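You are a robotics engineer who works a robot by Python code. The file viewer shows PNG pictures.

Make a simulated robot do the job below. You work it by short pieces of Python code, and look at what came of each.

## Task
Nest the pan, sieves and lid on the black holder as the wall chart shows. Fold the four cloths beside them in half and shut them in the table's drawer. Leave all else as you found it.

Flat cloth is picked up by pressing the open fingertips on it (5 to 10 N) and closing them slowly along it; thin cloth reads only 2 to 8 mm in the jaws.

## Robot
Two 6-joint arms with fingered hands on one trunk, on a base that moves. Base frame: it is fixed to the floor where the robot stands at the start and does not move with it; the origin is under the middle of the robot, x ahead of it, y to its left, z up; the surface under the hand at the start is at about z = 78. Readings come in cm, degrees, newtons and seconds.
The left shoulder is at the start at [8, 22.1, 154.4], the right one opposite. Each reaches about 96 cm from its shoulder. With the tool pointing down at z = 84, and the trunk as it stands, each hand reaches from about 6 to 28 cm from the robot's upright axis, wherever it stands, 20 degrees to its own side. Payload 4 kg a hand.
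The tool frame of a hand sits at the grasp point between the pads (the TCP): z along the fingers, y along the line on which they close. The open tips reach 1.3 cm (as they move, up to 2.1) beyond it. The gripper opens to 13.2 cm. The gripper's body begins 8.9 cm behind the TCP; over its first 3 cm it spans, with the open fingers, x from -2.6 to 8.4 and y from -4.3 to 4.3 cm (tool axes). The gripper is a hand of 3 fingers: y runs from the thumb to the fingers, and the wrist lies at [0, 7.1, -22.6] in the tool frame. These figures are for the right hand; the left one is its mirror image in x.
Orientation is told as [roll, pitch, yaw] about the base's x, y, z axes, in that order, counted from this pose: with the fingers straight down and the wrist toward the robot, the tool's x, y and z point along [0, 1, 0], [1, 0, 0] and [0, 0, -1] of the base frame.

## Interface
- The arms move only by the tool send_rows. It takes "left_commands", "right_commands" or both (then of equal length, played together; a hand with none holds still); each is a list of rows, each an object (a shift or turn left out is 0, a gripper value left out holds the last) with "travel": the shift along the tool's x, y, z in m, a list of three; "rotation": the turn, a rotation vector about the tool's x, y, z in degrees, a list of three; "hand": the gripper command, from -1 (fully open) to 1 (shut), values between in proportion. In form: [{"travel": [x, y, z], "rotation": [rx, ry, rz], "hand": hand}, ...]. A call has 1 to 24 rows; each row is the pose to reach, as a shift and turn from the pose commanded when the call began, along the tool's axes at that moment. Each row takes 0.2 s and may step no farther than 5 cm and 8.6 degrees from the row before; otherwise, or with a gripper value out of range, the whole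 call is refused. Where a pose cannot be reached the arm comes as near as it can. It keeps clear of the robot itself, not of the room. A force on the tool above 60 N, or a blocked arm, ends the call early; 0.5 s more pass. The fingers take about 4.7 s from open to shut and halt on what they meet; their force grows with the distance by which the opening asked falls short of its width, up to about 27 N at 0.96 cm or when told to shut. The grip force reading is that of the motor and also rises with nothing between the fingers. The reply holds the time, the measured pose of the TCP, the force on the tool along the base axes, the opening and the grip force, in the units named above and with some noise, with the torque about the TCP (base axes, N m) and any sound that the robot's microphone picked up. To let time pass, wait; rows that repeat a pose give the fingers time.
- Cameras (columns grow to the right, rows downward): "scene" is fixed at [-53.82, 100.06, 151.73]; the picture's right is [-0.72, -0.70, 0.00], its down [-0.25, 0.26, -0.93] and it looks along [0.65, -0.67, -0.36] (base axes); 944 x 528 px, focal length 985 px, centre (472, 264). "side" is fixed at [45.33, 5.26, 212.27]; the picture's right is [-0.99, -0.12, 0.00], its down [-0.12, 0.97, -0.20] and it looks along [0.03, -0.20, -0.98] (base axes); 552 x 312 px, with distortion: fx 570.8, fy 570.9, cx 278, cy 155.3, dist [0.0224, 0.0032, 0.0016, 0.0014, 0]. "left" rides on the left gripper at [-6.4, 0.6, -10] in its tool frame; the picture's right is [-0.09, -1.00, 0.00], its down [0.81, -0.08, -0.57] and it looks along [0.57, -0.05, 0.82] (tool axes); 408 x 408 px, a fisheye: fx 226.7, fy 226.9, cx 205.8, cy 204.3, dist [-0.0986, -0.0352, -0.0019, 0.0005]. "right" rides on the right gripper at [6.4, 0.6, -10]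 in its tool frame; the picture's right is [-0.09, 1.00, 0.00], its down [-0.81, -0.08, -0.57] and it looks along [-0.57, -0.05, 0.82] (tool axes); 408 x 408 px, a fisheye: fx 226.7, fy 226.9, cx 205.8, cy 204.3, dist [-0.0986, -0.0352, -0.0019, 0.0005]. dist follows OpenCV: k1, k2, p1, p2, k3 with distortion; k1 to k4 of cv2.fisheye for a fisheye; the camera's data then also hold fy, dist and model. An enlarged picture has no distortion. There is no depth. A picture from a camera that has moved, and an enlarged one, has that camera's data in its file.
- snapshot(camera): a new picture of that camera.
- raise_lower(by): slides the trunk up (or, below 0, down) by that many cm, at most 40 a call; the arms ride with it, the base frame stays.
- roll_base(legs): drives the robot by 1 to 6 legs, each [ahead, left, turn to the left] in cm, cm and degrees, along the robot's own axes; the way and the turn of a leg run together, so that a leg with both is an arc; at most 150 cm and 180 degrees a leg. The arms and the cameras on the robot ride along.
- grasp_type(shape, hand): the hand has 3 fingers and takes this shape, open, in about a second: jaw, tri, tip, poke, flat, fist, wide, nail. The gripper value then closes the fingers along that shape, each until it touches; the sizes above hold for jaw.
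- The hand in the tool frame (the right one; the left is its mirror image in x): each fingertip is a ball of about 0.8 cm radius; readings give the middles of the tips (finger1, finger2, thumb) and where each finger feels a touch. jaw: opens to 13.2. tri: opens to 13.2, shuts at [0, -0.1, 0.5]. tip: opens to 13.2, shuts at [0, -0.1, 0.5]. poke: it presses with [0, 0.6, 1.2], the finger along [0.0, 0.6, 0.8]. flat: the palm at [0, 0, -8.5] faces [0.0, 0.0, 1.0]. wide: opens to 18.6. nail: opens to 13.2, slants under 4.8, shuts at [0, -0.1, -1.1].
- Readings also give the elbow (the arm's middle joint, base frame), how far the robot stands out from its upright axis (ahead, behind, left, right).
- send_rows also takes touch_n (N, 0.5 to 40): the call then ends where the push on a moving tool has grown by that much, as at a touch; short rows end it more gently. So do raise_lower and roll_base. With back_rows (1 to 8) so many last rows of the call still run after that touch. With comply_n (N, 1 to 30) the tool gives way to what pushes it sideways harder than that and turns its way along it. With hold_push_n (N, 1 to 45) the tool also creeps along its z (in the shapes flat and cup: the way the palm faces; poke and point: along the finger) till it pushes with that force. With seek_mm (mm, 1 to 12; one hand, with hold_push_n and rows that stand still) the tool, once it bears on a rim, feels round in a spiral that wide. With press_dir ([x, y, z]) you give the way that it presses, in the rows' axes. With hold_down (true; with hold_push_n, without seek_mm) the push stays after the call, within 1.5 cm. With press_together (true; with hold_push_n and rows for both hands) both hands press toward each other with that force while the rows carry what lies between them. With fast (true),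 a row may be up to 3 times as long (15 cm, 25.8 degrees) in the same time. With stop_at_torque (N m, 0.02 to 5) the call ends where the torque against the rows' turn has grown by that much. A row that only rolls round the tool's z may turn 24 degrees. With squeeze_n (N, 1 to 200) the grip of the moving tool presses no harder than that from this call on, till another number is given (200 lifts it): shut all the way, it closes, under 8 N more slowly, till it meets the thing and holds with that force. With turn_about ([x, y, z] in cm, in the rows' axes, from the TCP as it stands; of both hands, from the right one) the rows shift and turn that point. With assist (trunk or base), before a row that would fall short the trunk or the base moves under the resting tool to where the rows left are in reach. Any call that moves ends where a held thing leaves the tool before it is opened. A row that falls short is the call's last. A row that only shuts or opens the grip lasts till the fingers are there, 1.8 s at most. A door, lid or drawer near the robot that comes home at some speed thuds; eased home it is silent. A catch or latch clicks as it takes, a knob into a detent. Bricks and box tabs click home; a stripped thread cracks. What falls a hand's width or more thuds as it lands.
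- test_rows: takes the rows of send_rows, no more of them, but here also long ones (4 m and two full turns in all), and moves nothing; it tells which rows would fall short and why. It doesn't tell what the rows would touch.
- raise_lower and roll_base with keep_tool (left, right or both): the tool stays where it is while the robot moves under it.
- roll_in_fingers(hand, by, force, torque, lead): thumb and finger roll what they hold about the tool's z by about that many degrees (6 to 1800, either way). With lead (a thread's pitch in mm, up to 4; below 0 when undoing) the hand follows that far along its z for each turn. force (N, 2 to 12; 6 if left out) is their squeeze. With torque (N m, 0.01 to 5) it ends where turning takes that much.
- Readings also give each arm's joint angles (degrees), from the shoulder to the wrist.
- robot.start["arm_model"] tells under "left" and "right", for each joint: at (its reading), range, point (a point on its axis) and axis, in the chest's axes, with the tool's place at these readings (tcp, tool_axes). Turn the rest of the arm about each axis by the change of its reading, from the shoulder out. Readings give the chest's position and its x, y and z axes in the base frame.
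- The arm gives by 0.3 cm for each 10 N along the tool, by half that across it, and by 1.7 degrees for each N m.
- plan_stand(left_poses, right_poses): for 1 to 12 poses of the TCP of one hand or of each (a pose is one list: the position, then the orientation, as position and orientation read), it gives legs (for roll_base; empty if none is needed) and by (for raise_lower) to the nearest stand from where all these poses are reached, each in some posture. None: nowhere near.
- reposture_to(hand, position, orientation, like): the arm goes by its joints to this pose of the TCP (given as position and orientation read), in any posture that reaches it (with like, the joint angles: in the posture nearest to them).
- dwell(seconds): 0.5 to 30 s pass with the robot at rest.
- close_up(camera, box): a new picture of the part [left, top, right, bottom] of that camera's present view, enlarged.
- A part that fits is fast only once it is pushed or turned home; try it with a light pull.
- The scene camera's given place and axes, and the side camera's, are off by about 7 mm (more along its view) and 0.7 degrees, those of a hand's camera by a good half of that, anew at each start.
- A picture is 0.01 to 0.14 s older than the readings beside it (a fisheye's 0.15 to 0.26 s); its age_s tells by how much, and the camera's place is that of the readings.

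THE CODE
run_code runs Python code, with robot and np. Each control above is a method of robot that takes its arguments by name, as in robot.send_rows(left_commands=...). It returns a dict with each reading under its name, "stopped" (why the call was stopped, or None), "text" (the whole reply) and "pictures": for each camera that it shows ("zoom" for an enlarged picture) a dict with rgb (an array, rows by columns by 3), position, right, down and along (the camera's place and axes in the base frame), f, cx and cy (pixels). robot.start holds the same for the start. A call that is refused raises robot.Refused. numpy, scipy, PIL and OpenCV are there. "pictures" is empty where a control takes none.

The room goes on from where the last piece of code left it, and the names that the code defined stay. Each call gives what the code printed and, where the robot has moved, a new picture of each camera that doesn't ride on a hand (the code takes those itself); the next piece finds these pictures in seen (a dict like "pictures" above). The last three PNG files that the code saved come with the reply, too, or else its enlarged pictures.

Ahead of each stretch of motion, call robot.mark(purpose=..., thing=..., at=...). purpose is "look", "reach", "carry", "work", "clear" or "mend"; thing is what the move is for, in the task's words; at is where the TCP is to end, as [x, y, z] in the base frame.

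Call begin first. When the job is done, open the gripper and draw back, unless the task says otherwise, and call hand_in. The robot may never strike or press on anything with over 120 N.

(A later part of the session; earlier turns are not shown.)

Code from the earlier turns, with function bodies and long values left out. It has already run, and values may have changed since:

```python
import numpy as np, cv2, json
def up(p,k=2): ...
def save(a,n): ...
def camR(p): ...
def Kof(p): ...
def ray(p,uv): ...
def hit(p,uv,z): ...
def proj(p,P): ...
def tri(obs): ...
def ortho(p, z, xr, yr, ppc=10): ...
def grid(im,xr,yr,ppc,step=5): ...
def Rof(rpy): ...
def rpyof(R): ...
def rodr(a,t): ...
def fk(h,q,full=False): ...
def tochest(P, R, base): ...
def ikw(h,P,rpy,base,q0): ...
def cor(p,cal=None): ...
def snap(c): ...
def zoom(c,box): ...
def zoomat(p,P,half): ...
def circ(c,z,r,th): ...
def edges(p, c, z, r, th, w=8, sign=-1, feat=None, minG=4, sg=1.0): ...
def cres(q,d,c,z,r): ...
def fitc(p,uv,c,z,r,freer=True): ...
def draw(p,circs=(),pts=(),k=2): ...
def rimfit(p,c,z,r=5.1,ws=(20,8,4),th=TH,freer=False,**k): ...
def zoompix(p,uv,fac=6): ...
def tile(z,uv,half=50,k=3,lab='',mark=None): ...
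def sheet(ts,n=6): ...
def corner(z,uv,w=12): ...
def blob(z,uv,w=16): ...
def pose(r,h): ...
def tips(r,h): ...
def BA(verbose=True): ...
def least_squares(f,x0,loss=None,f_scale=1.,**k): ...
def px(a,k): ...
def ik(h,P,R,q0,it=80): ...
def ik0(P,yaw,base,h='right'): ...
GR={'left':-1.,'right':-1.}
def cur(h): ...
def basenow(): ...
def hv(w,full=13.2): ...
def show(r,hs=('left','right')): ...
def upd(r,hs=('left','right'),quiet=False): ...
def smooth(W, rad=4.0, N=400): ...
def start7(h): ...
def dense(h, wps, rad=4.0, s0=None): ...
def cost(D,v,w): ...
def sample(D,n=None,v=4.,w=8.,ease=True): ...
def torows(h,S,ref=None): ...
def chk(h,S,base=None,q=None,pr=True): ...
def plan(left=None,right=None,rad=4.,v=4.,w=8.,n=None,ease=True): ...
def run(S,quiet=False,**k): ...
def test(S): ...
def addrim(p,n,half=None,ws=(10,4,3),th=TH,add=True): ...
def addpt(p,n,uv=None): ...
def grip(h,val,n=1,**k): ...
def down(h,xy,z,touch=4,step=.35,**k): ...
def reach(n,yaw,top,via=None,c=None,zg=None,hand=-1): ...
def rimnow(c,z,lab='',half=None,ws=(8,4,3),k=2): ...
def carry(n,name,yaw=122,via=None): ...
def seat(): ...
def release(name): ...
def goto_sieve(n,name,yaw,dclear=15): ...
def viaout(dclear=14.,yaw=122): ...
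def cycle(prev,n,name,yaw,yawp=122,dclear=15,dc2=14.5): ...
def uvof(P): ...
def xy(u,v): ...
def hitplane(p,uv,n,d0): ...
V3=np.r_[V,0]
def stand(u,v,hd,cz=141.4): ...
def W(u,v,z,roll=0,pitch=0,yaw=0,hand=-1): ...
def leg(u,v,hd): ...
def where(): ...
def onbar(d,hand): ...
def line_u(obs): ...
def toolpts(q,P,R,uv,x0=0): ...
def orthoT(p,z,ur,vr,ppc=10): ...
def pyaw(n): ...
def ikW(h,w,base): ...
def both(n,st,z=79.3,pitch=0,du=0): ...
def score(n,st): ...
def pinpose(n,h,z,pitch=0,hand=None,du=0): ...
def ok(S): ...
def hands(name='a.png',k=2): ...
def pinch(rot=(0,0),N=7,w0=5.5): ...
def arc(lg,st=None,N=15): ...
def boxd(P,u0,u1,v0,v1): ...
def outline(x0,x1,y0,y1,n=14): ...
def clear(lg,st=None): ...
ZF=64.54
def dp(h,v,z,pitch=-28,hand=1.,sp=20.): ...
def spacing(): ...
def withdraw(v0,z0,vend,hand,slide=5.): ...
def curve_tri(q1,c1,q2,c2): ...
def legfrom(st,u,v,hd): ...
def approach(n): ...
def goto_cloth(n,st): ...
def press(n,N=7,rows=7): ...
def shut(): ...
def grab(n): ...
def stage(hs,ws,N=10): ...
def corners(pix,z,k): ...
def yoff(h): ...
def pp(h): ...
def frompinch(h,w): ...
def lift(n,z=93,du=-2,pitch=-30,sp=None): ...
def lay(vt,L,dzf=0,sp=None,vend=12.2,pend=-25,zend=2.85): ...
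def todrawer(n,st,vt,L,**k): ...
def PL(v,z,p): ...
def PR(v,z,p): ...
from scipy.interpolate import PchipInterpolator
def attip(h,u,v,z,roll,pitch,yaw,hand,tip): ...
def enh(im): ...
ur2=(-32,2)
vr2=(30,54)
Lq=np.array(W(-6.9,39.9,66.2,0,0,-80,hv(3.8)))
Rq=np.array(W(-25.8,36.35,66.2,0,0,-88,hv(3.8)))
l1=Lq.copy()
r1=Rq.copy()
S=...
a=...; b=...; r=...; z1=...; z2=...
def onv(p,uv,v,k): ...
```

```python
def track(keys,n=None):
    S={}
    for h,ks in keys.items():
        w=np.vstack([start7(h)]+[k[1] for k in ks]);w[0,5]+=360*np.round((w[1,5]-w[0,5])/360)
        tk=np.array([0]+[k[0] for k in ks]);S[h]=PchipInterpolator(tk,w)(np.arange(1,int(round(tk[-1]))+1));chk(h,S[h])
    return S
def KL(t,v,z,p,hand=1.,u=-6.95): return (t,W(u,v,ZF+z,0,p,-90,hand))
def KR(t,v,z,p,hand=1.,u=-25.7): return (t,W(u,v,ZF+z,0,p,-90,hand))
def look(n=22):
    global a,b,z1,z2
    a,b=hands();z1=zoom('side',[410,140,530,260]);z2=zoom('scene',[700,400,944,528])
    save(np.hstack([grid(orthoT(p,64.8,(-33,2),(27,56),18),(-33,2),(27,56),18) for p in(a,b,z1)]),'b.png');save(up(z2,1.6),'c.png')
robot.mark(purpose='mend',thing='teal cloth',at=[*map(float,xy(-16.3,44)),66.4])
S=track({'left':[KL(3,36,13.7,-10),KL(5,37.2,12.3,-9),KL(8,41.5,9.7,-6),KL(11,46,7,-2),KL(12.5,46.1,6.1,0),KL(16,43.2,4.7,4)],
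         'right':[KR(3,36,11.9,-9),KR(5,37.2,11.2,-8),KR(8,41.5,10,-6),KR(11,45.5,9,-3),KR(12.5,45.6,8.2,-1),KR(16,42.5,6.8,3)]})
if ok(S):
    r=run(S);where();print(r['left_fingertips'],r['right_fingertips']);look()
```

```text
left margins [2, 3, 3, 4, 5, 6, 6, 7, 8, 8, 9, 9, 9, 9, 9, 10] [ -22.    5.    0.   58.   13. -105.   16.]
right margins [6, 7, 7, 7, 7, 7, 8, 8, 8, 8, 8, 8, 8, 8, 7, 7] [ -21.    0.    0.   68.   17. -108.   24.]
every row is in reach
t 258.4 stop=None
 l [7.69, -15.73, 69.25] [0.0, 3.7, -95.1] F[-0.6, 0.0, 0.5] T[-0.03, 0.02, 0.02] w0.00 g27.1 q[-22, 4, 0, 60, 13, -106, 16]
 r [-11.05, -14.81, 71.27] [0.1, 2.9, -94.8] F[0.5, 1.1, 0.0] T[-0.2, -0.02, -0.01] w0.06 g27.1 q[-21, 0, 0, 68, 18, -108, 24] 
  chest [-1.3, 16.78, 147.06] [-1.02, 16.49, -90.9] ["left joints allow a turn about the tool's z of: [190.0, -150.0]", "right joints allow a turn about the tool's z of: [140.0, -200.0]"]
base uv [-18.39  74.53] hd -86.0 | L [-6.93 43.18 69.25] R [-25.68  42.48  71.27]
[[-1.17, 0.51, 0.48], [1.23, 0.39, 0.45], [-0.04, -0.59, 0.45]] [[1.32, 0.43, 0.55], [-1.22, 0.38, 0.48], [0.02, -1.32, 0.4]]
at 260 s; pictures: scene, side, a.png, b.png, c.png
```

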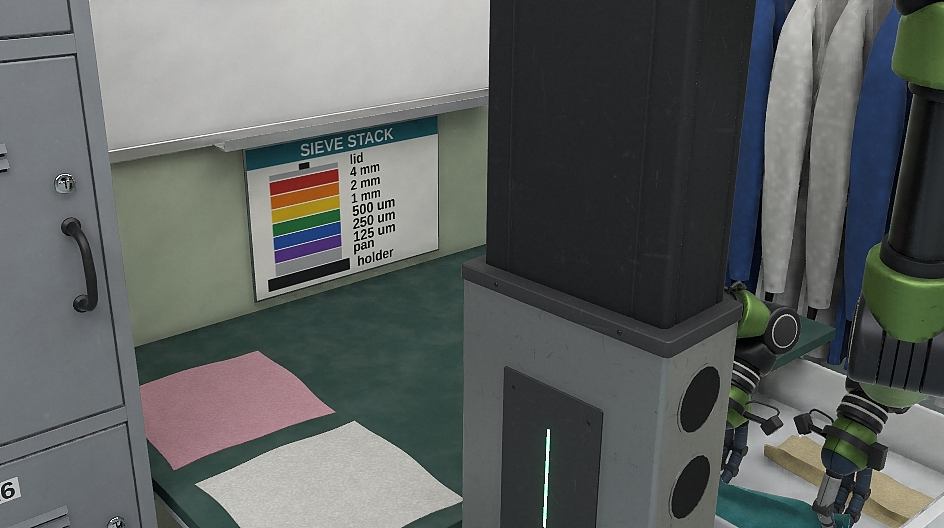

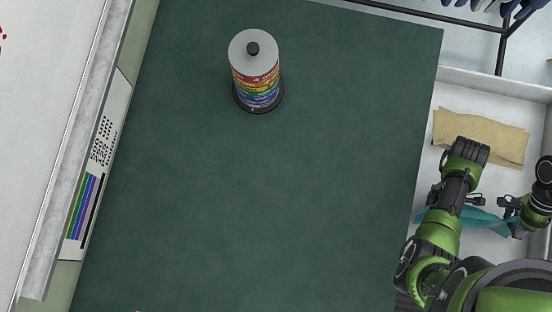

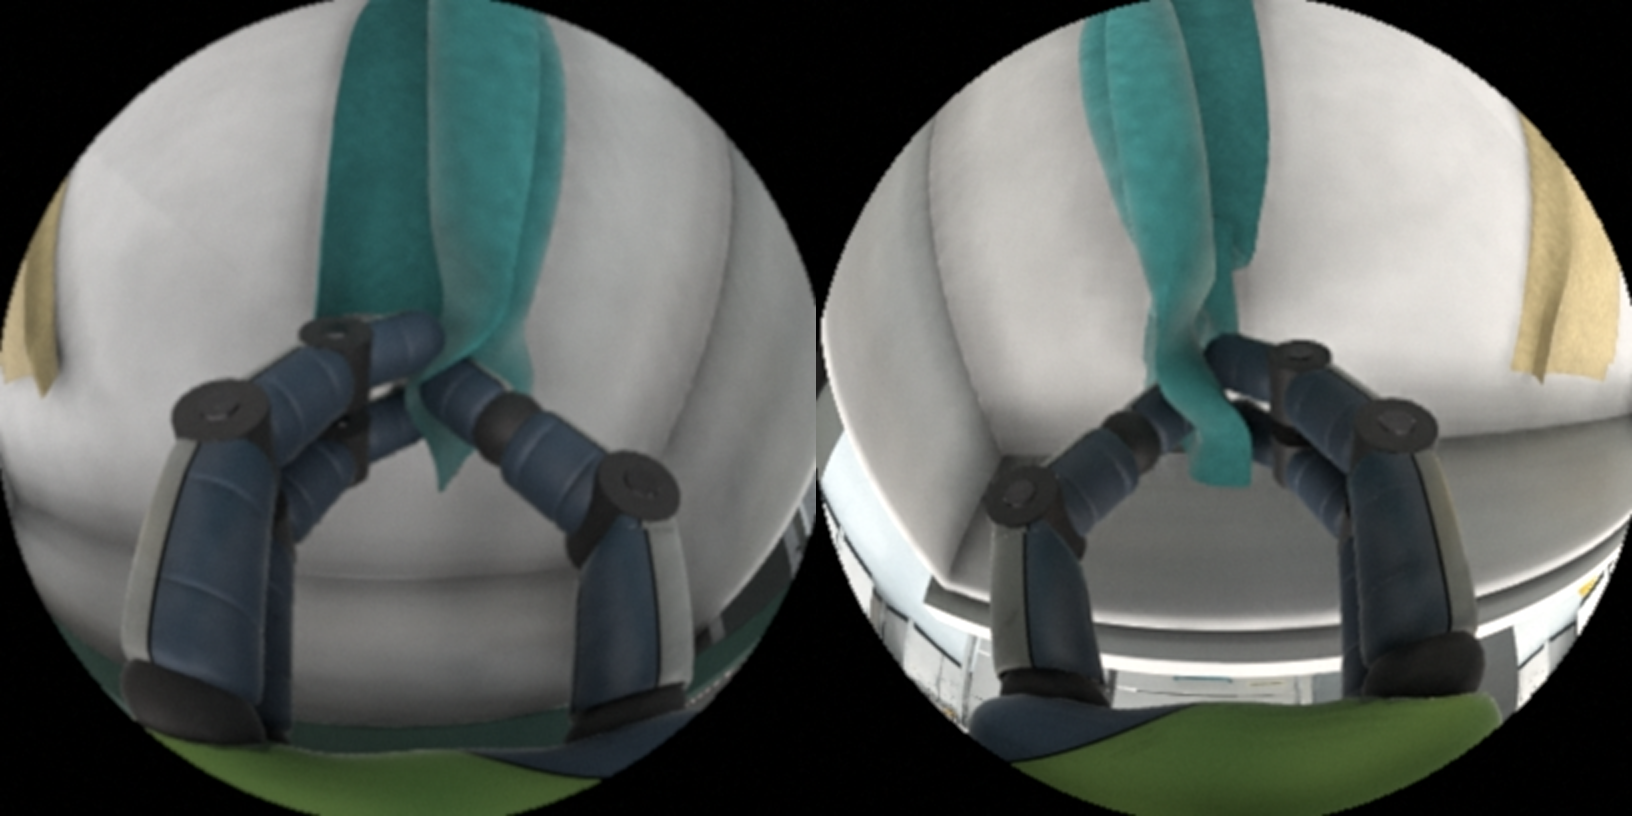

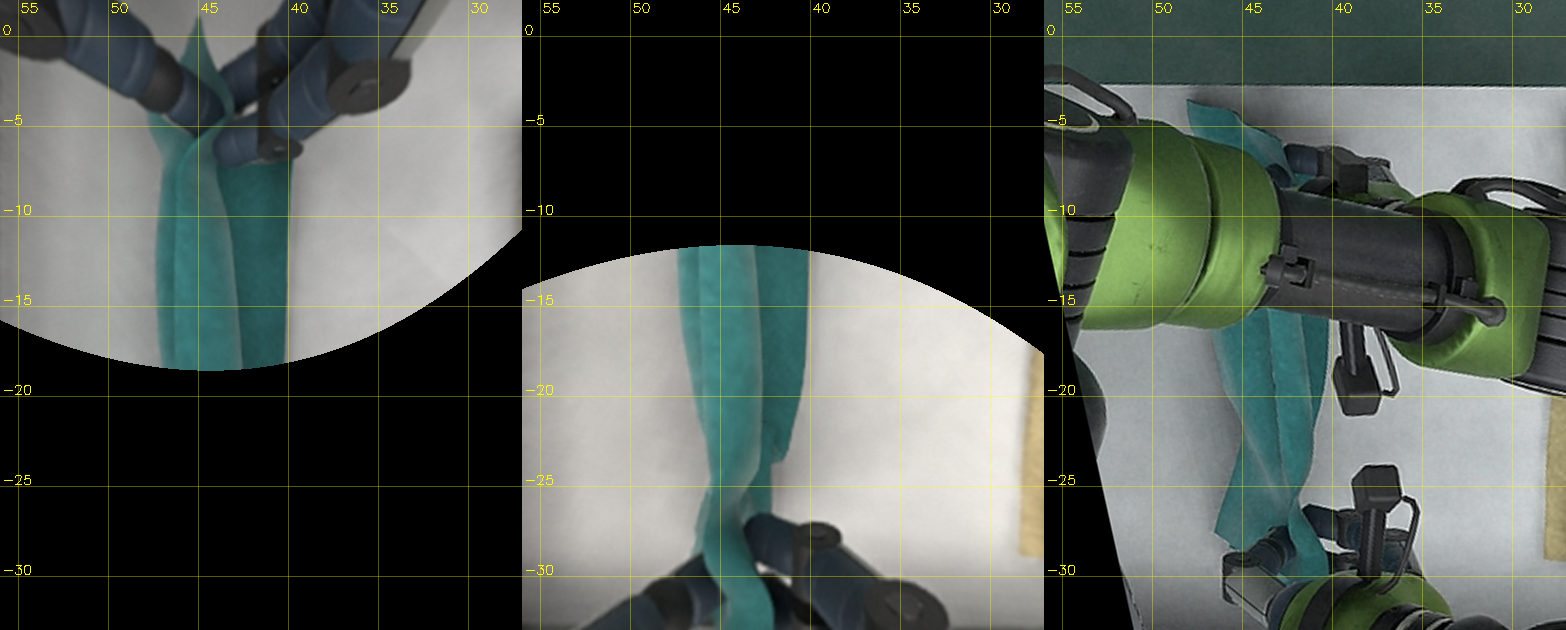

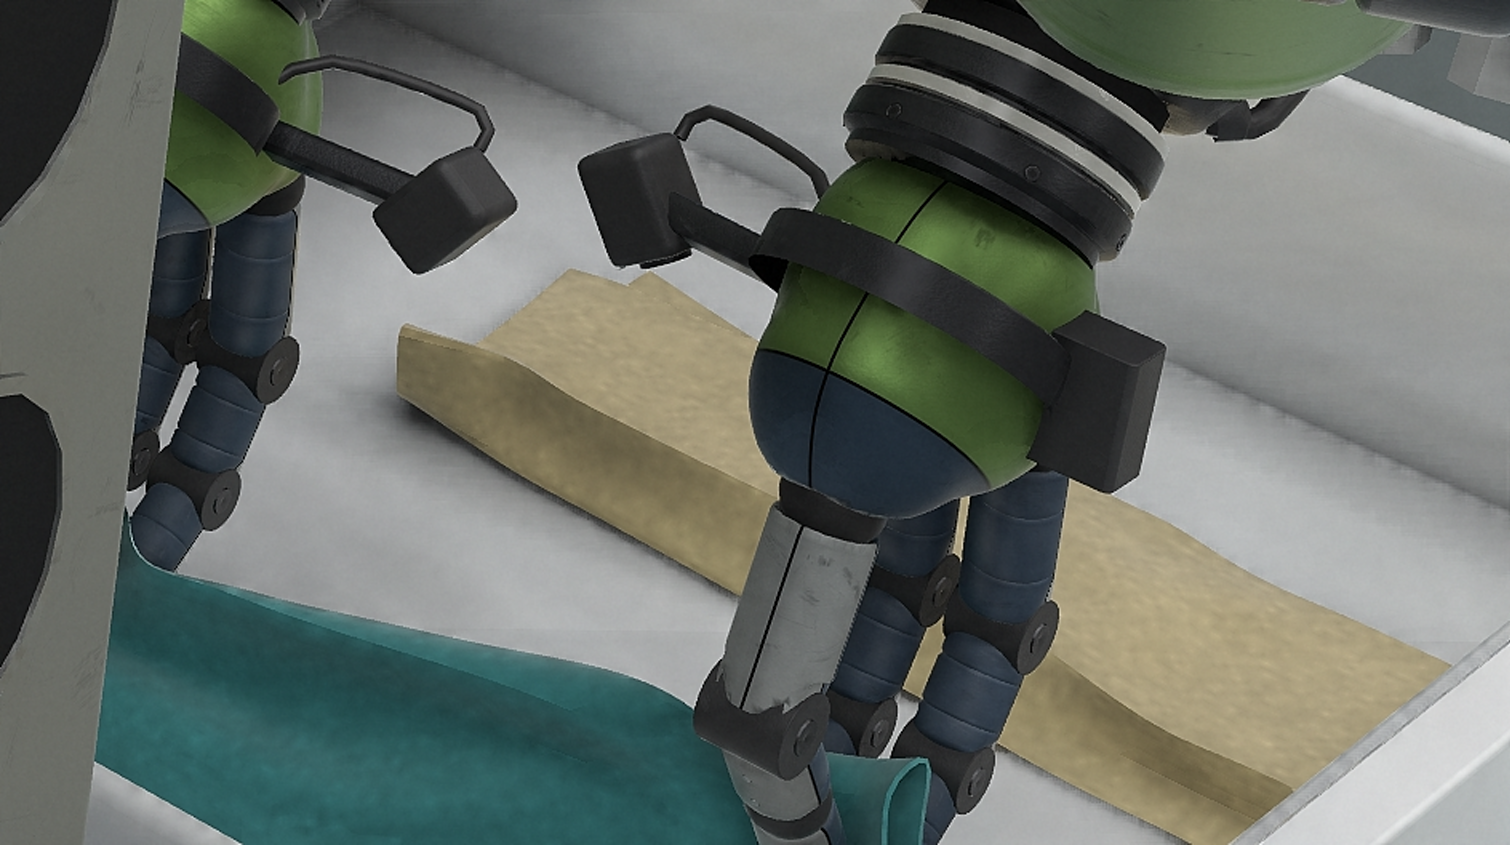

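```python
S=track({'left':[KL(3,41.6,4.2,6,u=-7.1),KL(6,42.2,2.8,7,u=-7.6),KL(9,43.2,1.85,7,u=-8.0)],
         'right':[KR(3,40.8,5.6,5),KR(6,42.2,3.3,6.5,u=-25.8),KR(9,44.4,1.85,7,u=-25.9)]})
if ok(S):
    r=run(S,touch_n=6);where();print(r['left_fingertips'],r['right_fingertips']);look()
```

```text
left margins [10, 10, 11, 12, 13, 14, 15, 16, 16] [-23.  13.   0.  41.  14. -99.  15.]
right margins [7, 8, 9, 10, 11, 13, 14, 15, 15] [ -21.    6.    0.   50.   18. -100.   21.]
every row is in reach
t 265.6 stop=None
 l [6.63, -15.58, 66.4] [0.3, 7.1, -95.0] F[-0.6, -0.4, 1.2] T[-0.01, -0.1, -0.01] w0.00 g27.0 q[-23, 12, 0, 42, 14, -99, 16]
 r [-11.15, -12.98, 66.42] [0.0, 6.7, -95.1] F[-0.6, -1.0, 1.8] T[0.05, -0.13, -0.03] w0.10 g26.3 q[-21, 6, 0, 51, 18, -100, 21] 
  chest [-1.3, 16.78, 147.07] [-1.02, 16.49, -90.9] ["left joints allow a turn about the tool's z of: [190.0, -150.0]", "right joints allow a turn about the tool's z of: [140.0, -200.0]"]
base uv [-18.39  74.53] hd -86.0 | L [-8.   43.24 66.4 ] R [-25.94  44.3   66.42]
[[-1.17, 0.51, 0.48], [1.23, 0.39, 0.45], [-0.04, -0.59, 0.45]] [[1.32, 0.43, 0.55], [-1.14, 0.55, 0.51], [0.02, -1.32, 0.4]]
at 266 s; pictures: scene, side, a.png, b.png, c.png
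```

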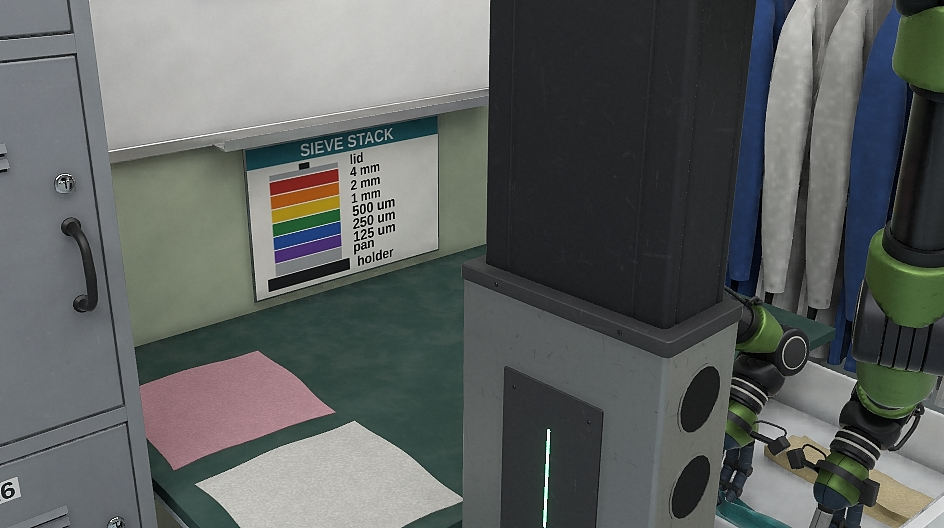

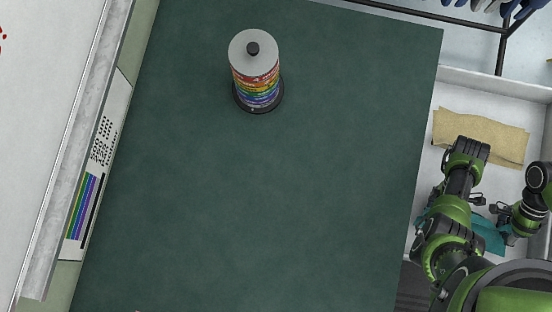

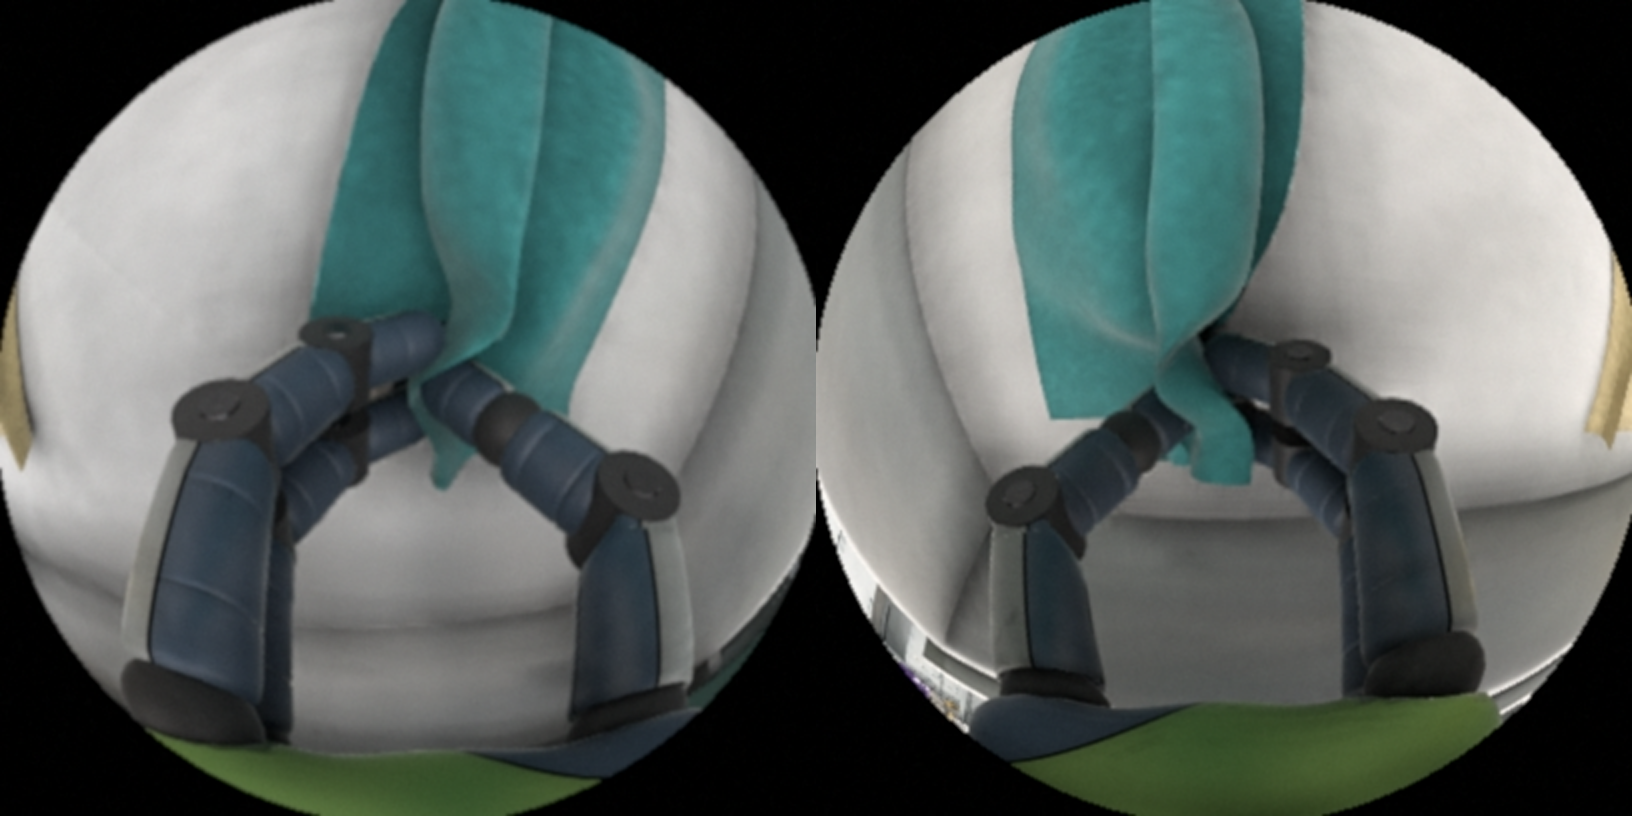

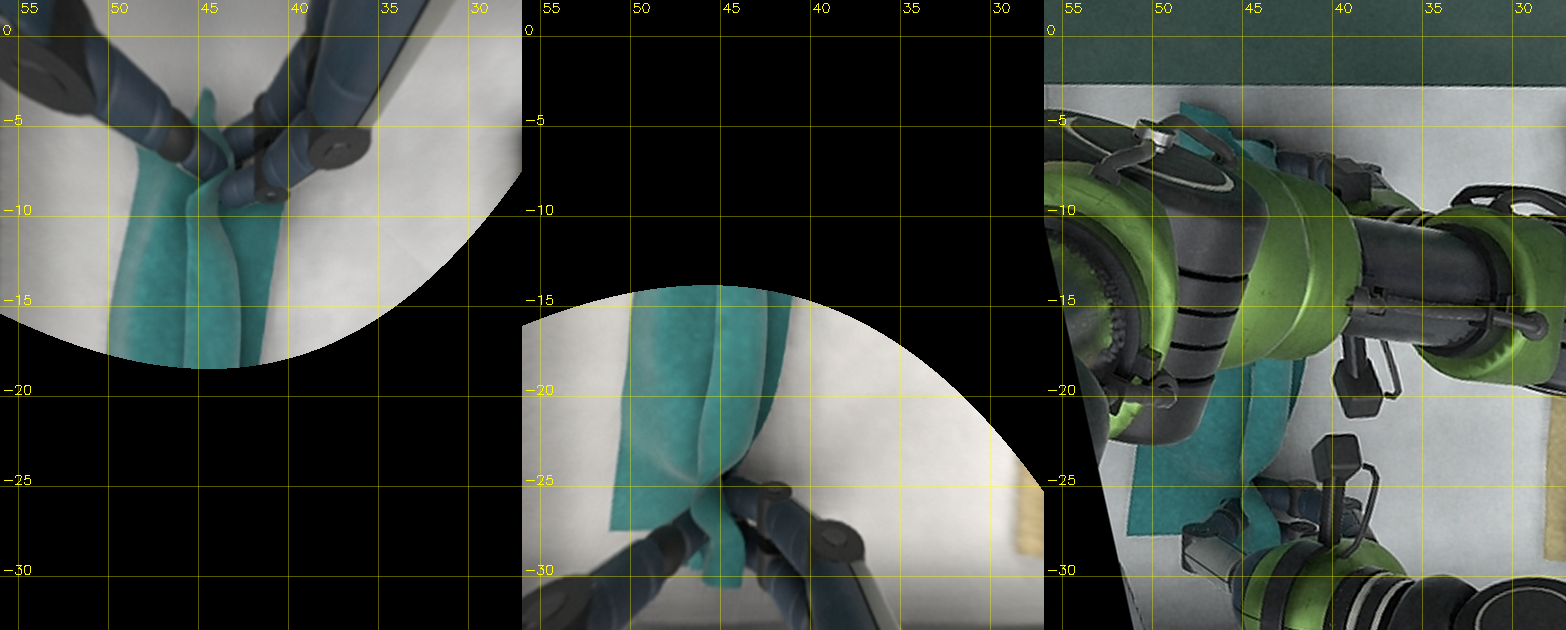

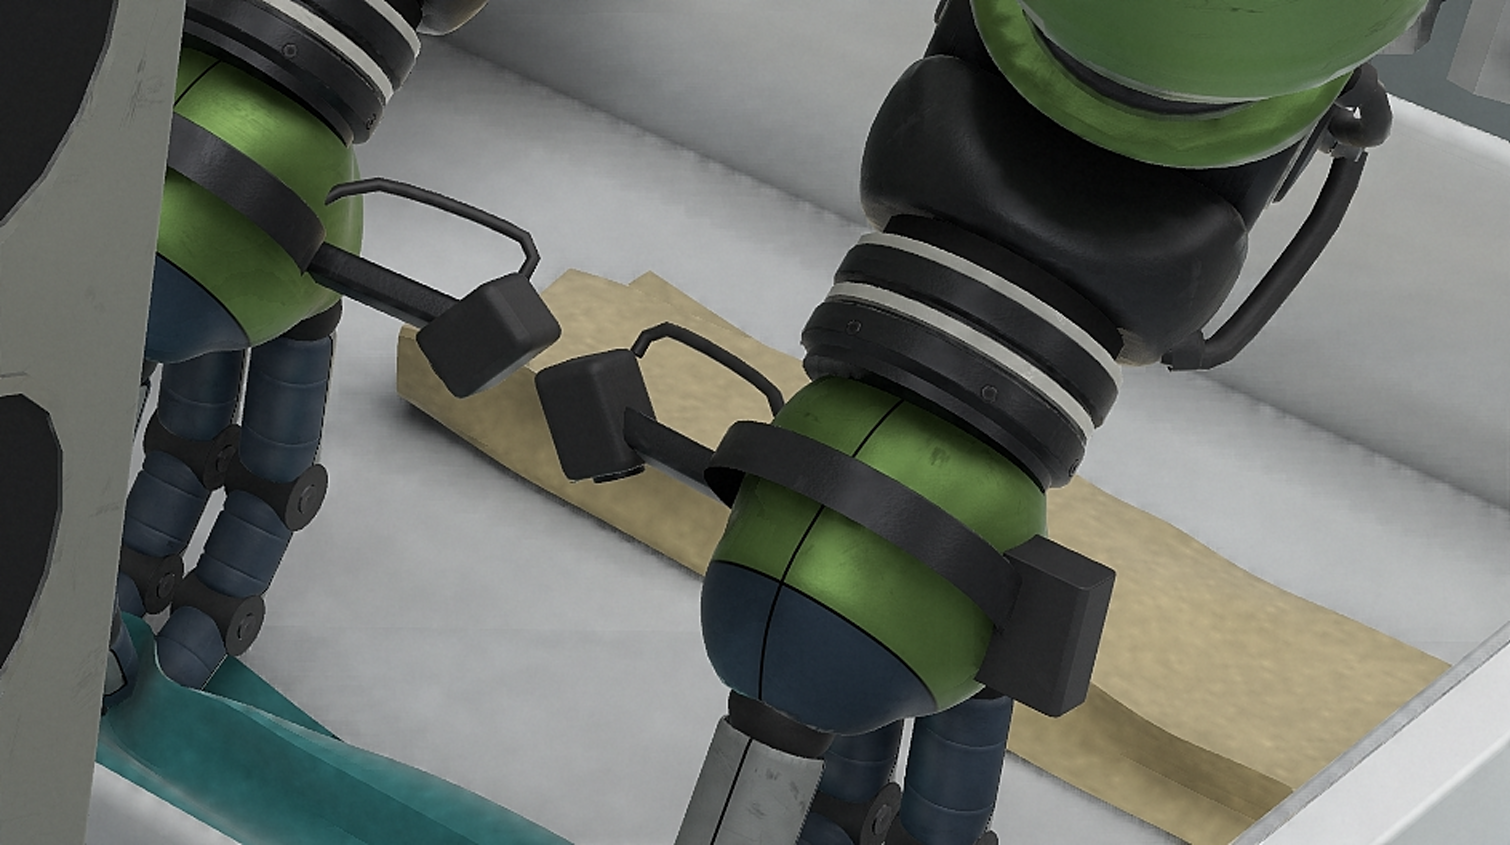

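```python
robot.mark(purpose='mend',thing='teal cloth',at=[*map(float,xy(-8.4,38.6)),66.8])
S=track({'left':[(6,W(-8.45,44.2,66.4,2,7,-90,hv(2.6)))],'right':[(6,W(-25.94,44.3,67.2,0,6,-90,1.))]})
r=run(S);where();print(r['left_fingertips'])
S=track({'left':[(1,W(-8.45,44.2,66.25,2,7,-90,hv(2.6))),(3,W(-8.45,44.2,66.25,2,7,-90,hv(2.6))),(4,W(-8.45,44.0,66.27,2,7,-90,hv(2.9))),(18,W(-8.3,38.6,66.7,2,7,-90,hv(10.2)))]})
r=run(S,hold_push_n=3.5);where();print(r['left_fingertips']);look()
```

```text
left margins [16, 16, 16, 16, 16, 16] [-25.  12.   0.  42.  14. -99.  18.]
right margins [15, 15, 15, 14, 14, 14] [ -21.    4.    0.   54.   18. -101.   21.]
t 267.2 stop=None
 l [6.3, -14.64, 66.42] [1.5, 6.8, -94.8] F[-0.4, -0.2, -0.4] T[0.05, -0.1, -0.01] w2.62 g0.0 q[-25, 11, 0, 44, 14, -100, 18]
 r [-11.11, -12.85, 67.15] [-0.1, 6.7, -95.1] F[-0.7, 0.0, 0.1] T[-0.01, -0.1, -0.04] w0.10 g26.8 q[-21, 4, 0, 54, 18, -102, 22] 
  chest [-1.3, 16.8, 147.06] [-1.02, 16.49, -90.9] ["left joints allow a turn about the tool's z of: [200.0, -150.0]", "right joints allow a turn about the tool's z of: [140.0, -200.0]"]
base uv [-18.39  74.53] hd -86.0 | L [-8.41 44.15 66.42] R [-25.91  44.43  67.15]
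[[-1.23, 2.06, 0.44], [1.27, 2.03, 0.49], [-0.01, -2.19, 0.37]]
left margins [16, 16, 16, 16, 17, 17, 17, 17, 17, 18, 18, 19, 19, 20, 21, 21, 16, 'x'] [-22.  30.   0.  12.  12. -88.  13.]
t 271.9 stop=None
 l [5.72, -20.36, 66.49] [2.0, 6.3, -95.0] F[-1.6, -0.4, 5.3] T[-0.38, 0.03, -0.07] w10.37 g0.0 q[-22, 29, 0, 13, 12, -87, 14] 
  chest [-1.33, 16.75, 147.06] [-1.02, 16.49, -90.9] ['left hand out of reach, approached as far as the arm can: row 18 (row 18: the arm is stretched; short by 0.1 cm and 0.0 degrees)', "left joints allow a turn about the tool's z of: [0.0, -10.0]"]
base uv [-18.39  74.53] hd -86.0 | L [-8.5  38.4  66.49] R [-25.91  44.38  67.15]
[[-1.21, 6.41, 0.42], [1.17, 5.82, 0.58], [0.1, -5.94, 0.43]]
at 272 s; pictures: scene, side, a.png, b.png, c.png
```

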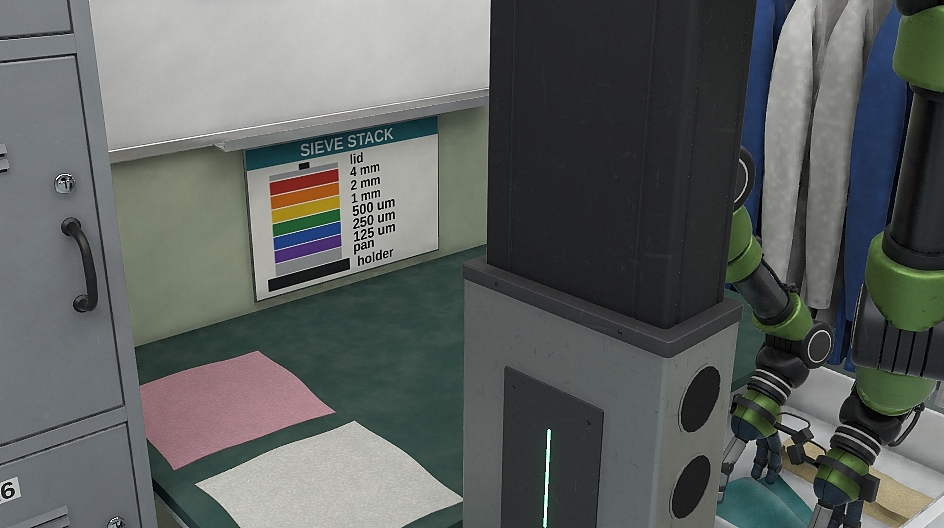

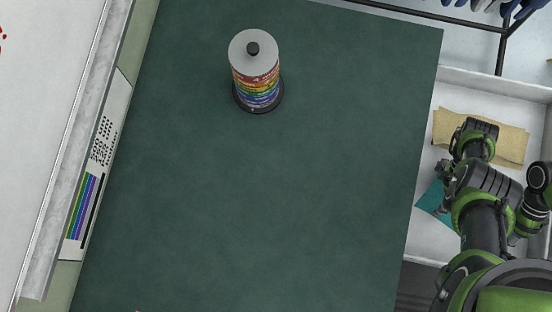

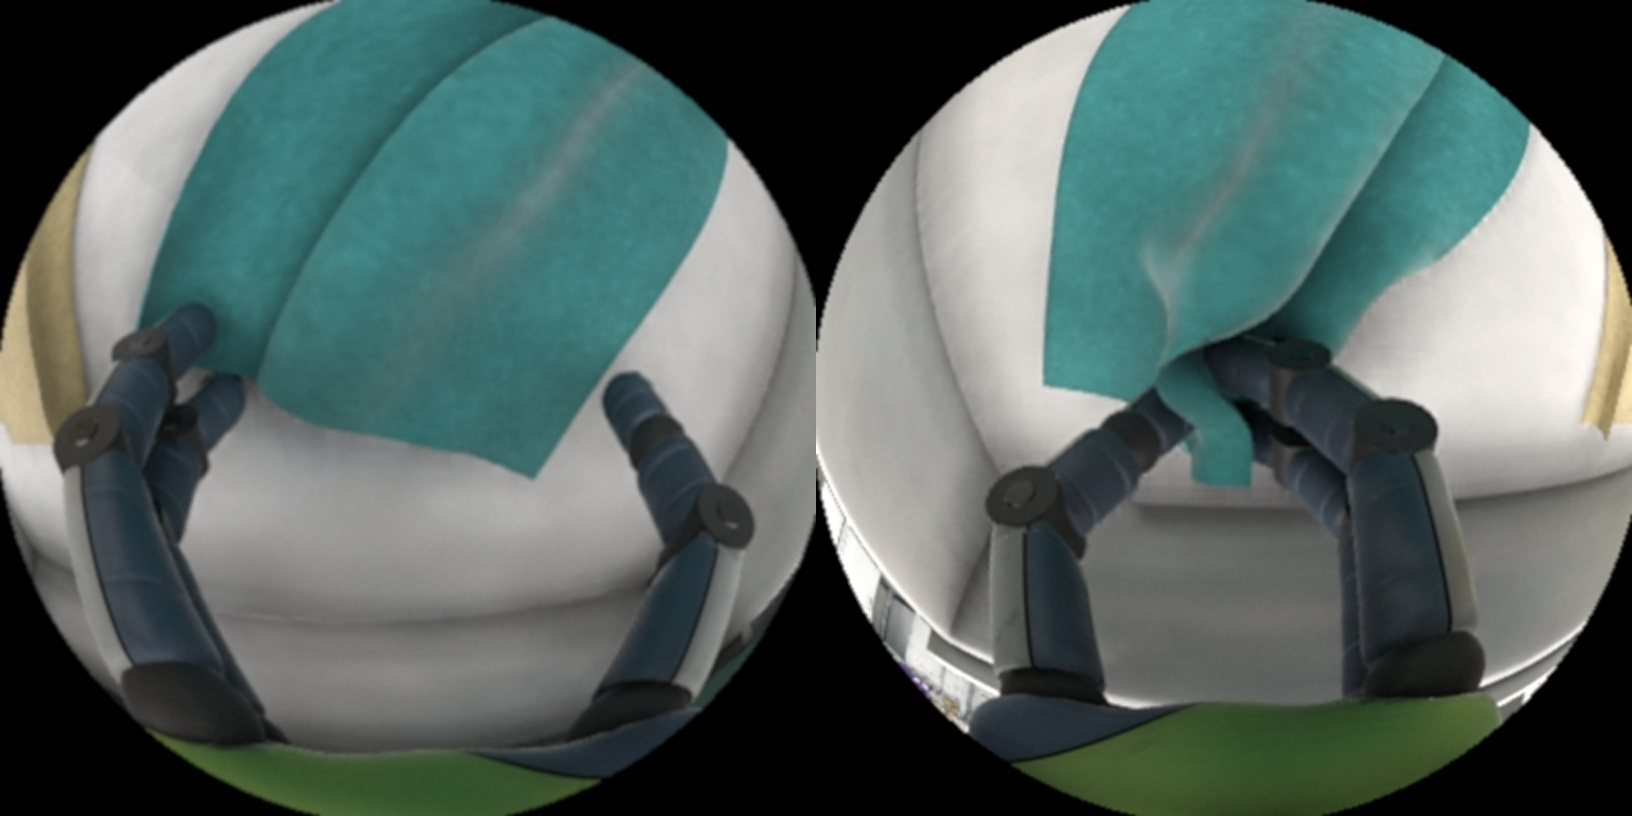

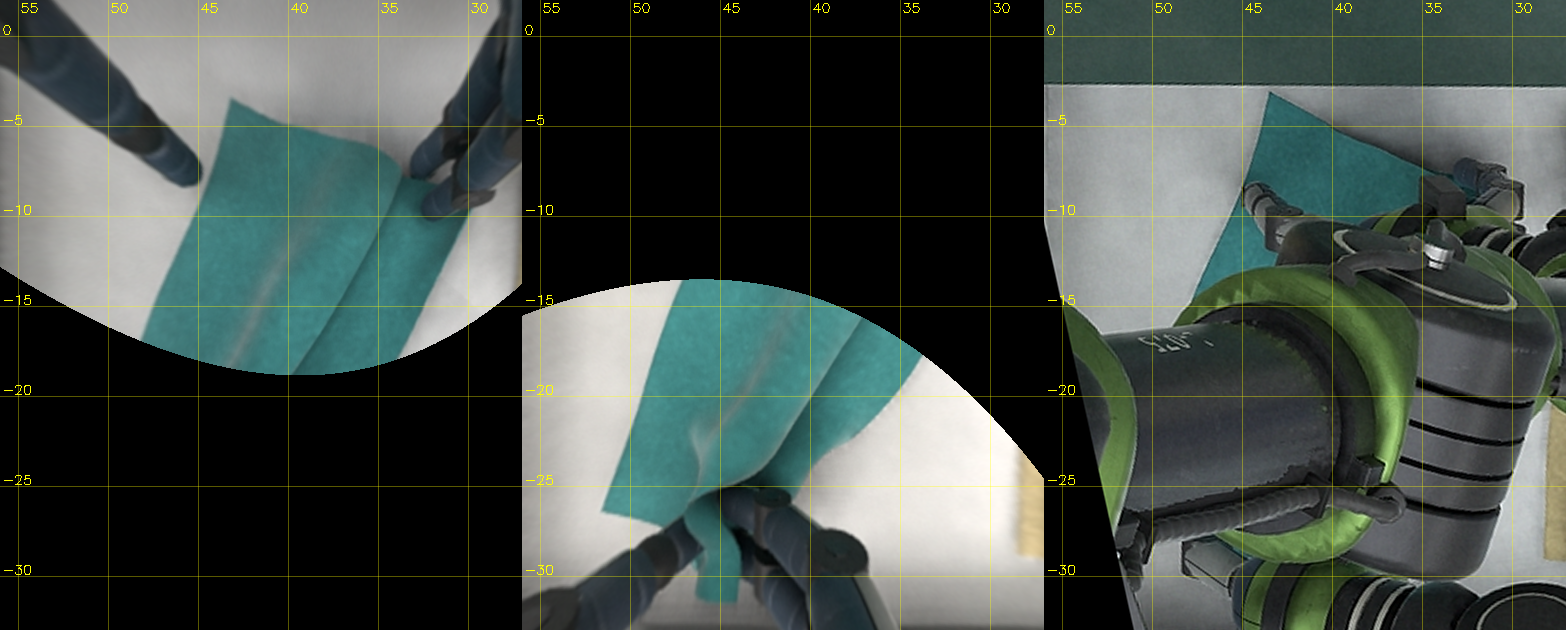

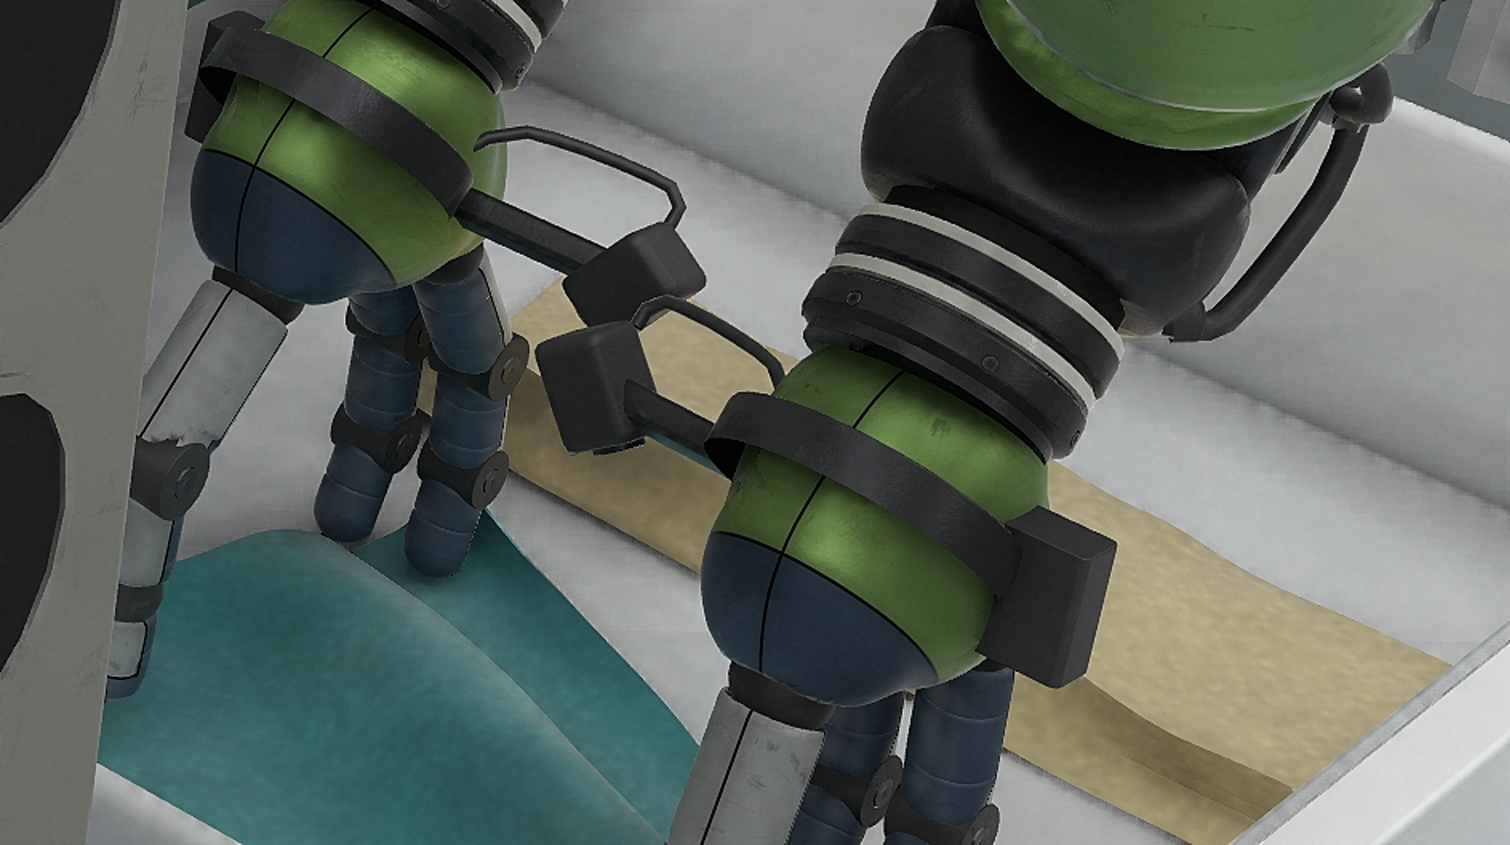

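```python
robot.mark(purpose='mend',thing='teal cloth',at=[*map(float,xy(-8.5,39.8)),66.])
S=track({'left':[(7,W(-8.5,36.6,66.45,2,5,-90,hv(6.2))),(10,W(-8.5,36.25,66.05,1.5,-.8,-90,hv(6.0)))]})
if ok(S):
    r=run(S);where();print(r['left_fingertips'])
    w0=W(-8.5,36.25,65.95,1.5,-.8,-90,hv(6.0))
    r=run({'left':np.tile(w0,(4,1))},hold_push_n=8);where();print(r['left_fingertips'],r['text'][:420]);look()
```

```text
left margins ['x', 'x', 'x', 'x', 'x', 'x', 'x', 'x', 8, 'x'] [ -21.  371.    0.   53.    9. -142. -341.]
left hand would fall short: row 1, 2, 3, 4, 5, 6, 7, 8 (row 1: the arm is stretched; short by 0.4 cm and 0.0 degrees; another posture of the arm reaches the last pose; with assist the robot looks for a place from which the rows are in reach)
left fingertips at the last pose, as now bent (base frame): [[4.0, -28.3, 65.5], [6.4, -28.1, 65.5], [6.3, -16.2, 65.7]]
at 272 s; pictures: scene, side
```

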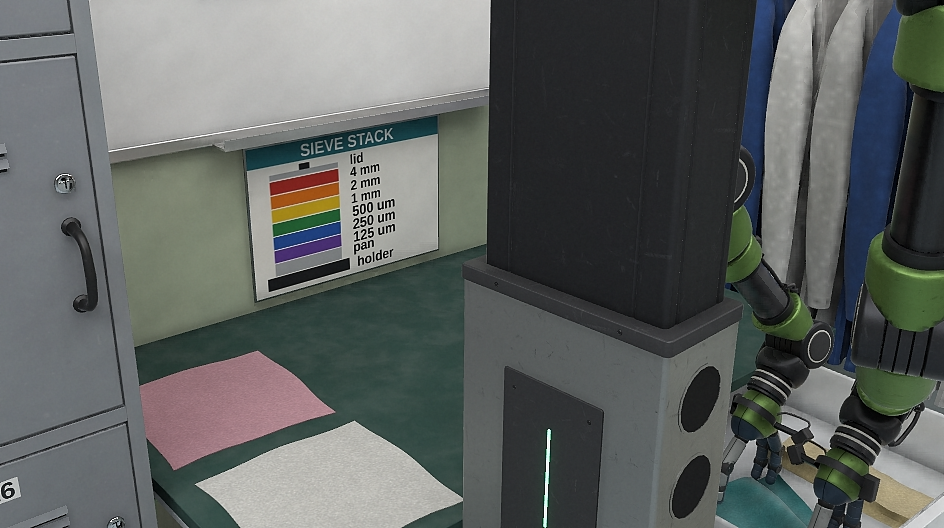

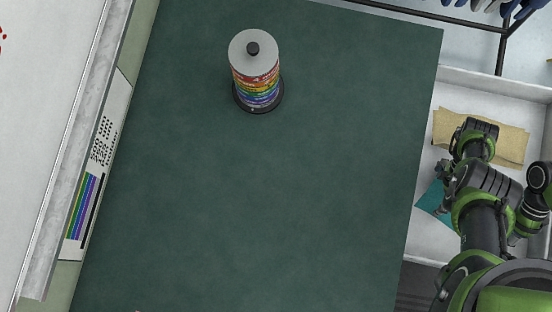

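```python
S=track({'left':[(2,W(-8.5,38.1,66.3,2,3.6,-90,hv(9.2))),(5,W(-8.5,37.5,66.15,1.7,1.8,-90,hv(7.6))),(9,W(-8.5,36.9,66.0,1.5,-1,-90,hv(6.3)))]})
if ok(S):
    r=run(S);where();print(r['left_fingertips'])
    w0=W(-8.5,36.9,65.95,1.5,-1,-90,hv(6.3))
    r=run({'left':np.tile(w0,(4,1))},hold_push_n=8);where();print(r['left_fingertips'],r['text'][:420]);look()
```

```text
left margins [18, 22, 23, 24, 24, 25, 26, 26, 26] [-23.  20.   0.  31.  11. -89.  16.]
every row is in reach
t 274.7 stop=None
 l [5.5, -21.96, 65.87] [1.6, 1.0, -94.8] F[0.4, -2.4, 14.9] T[-0.68, 0.11, 0.07] w6.34 g0.1 q[-22, 35, 0, 0, 11, -75, 12] 
  chest [-1.31, 16.82, 147.0] [-1.02, 16.49, -90.9] ["left joints allow a turn about the tool's z of: [190.0, 0.0]"]
base uv [-18.39  74.53] hd -86.0 | L [-8.58 36.79 65.87] R [-25.9   44.42  67.16]
[[-1.19, 4.27, 0.41], [1.22, 3.83, 0.53], [-0.07, -3.95, 0.45]]
t 275.6 stop=None
 l [5.4, -22.26, 65.95] [1.5, 0.6, -94.7] F[1.9, -3.7, 21.4] T[-0.94, 0.22, 0.14] w6.27 g0.0 q[-22, 35, 0, 0, 11, -75, 12] 
  chest [-1.32, 16.86, 147.01] [-1.02, 16.48, -90.9] ['left hand out of reach, approached as far as the arm can: row 1 (row 1: joint 3 at its end (1 is at the shoulder); short by 0.1 cm and 2.0 degrees)', "left joints allow a turn about the tool's z of: [40.0, 0.0]"]
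base uv [-18.39  74.52] hd -86.0 | L [-8.65 36.48 65.95] R [-25.92  44.44  67.17]
[[-1.22, 3.91, 0.52], [1.16, 3.91, 0.47], [0.02, -4.11, 0.41]] time_s: 275.6
left_position: [5.4, -22.26, 65.95]
left_orientation: [1.5, 0.6, -94.7]
left_contact_force: [1.9, -3.7, 21.4]
left_ft_torque: [-0.94, 0.22, 0.14]
left_width: 6.27
left_grasp_force: 0.0
left_shape: jaw
left_fingertips: [[-1.22, 3.91, 0.52], [1.16, 3.91, 0.47], [0.02, -4.11, 0.41]]
left_joint angles: [-22.3, 35.2, 0.0, 0.2, 11.3, -75.0, 12.3]
left_elbow: [10.9, -14.1, 118.6]
left hand out of reach, approa
at 276 s; pictures: scene, side, a.png, b.png, c.png
```

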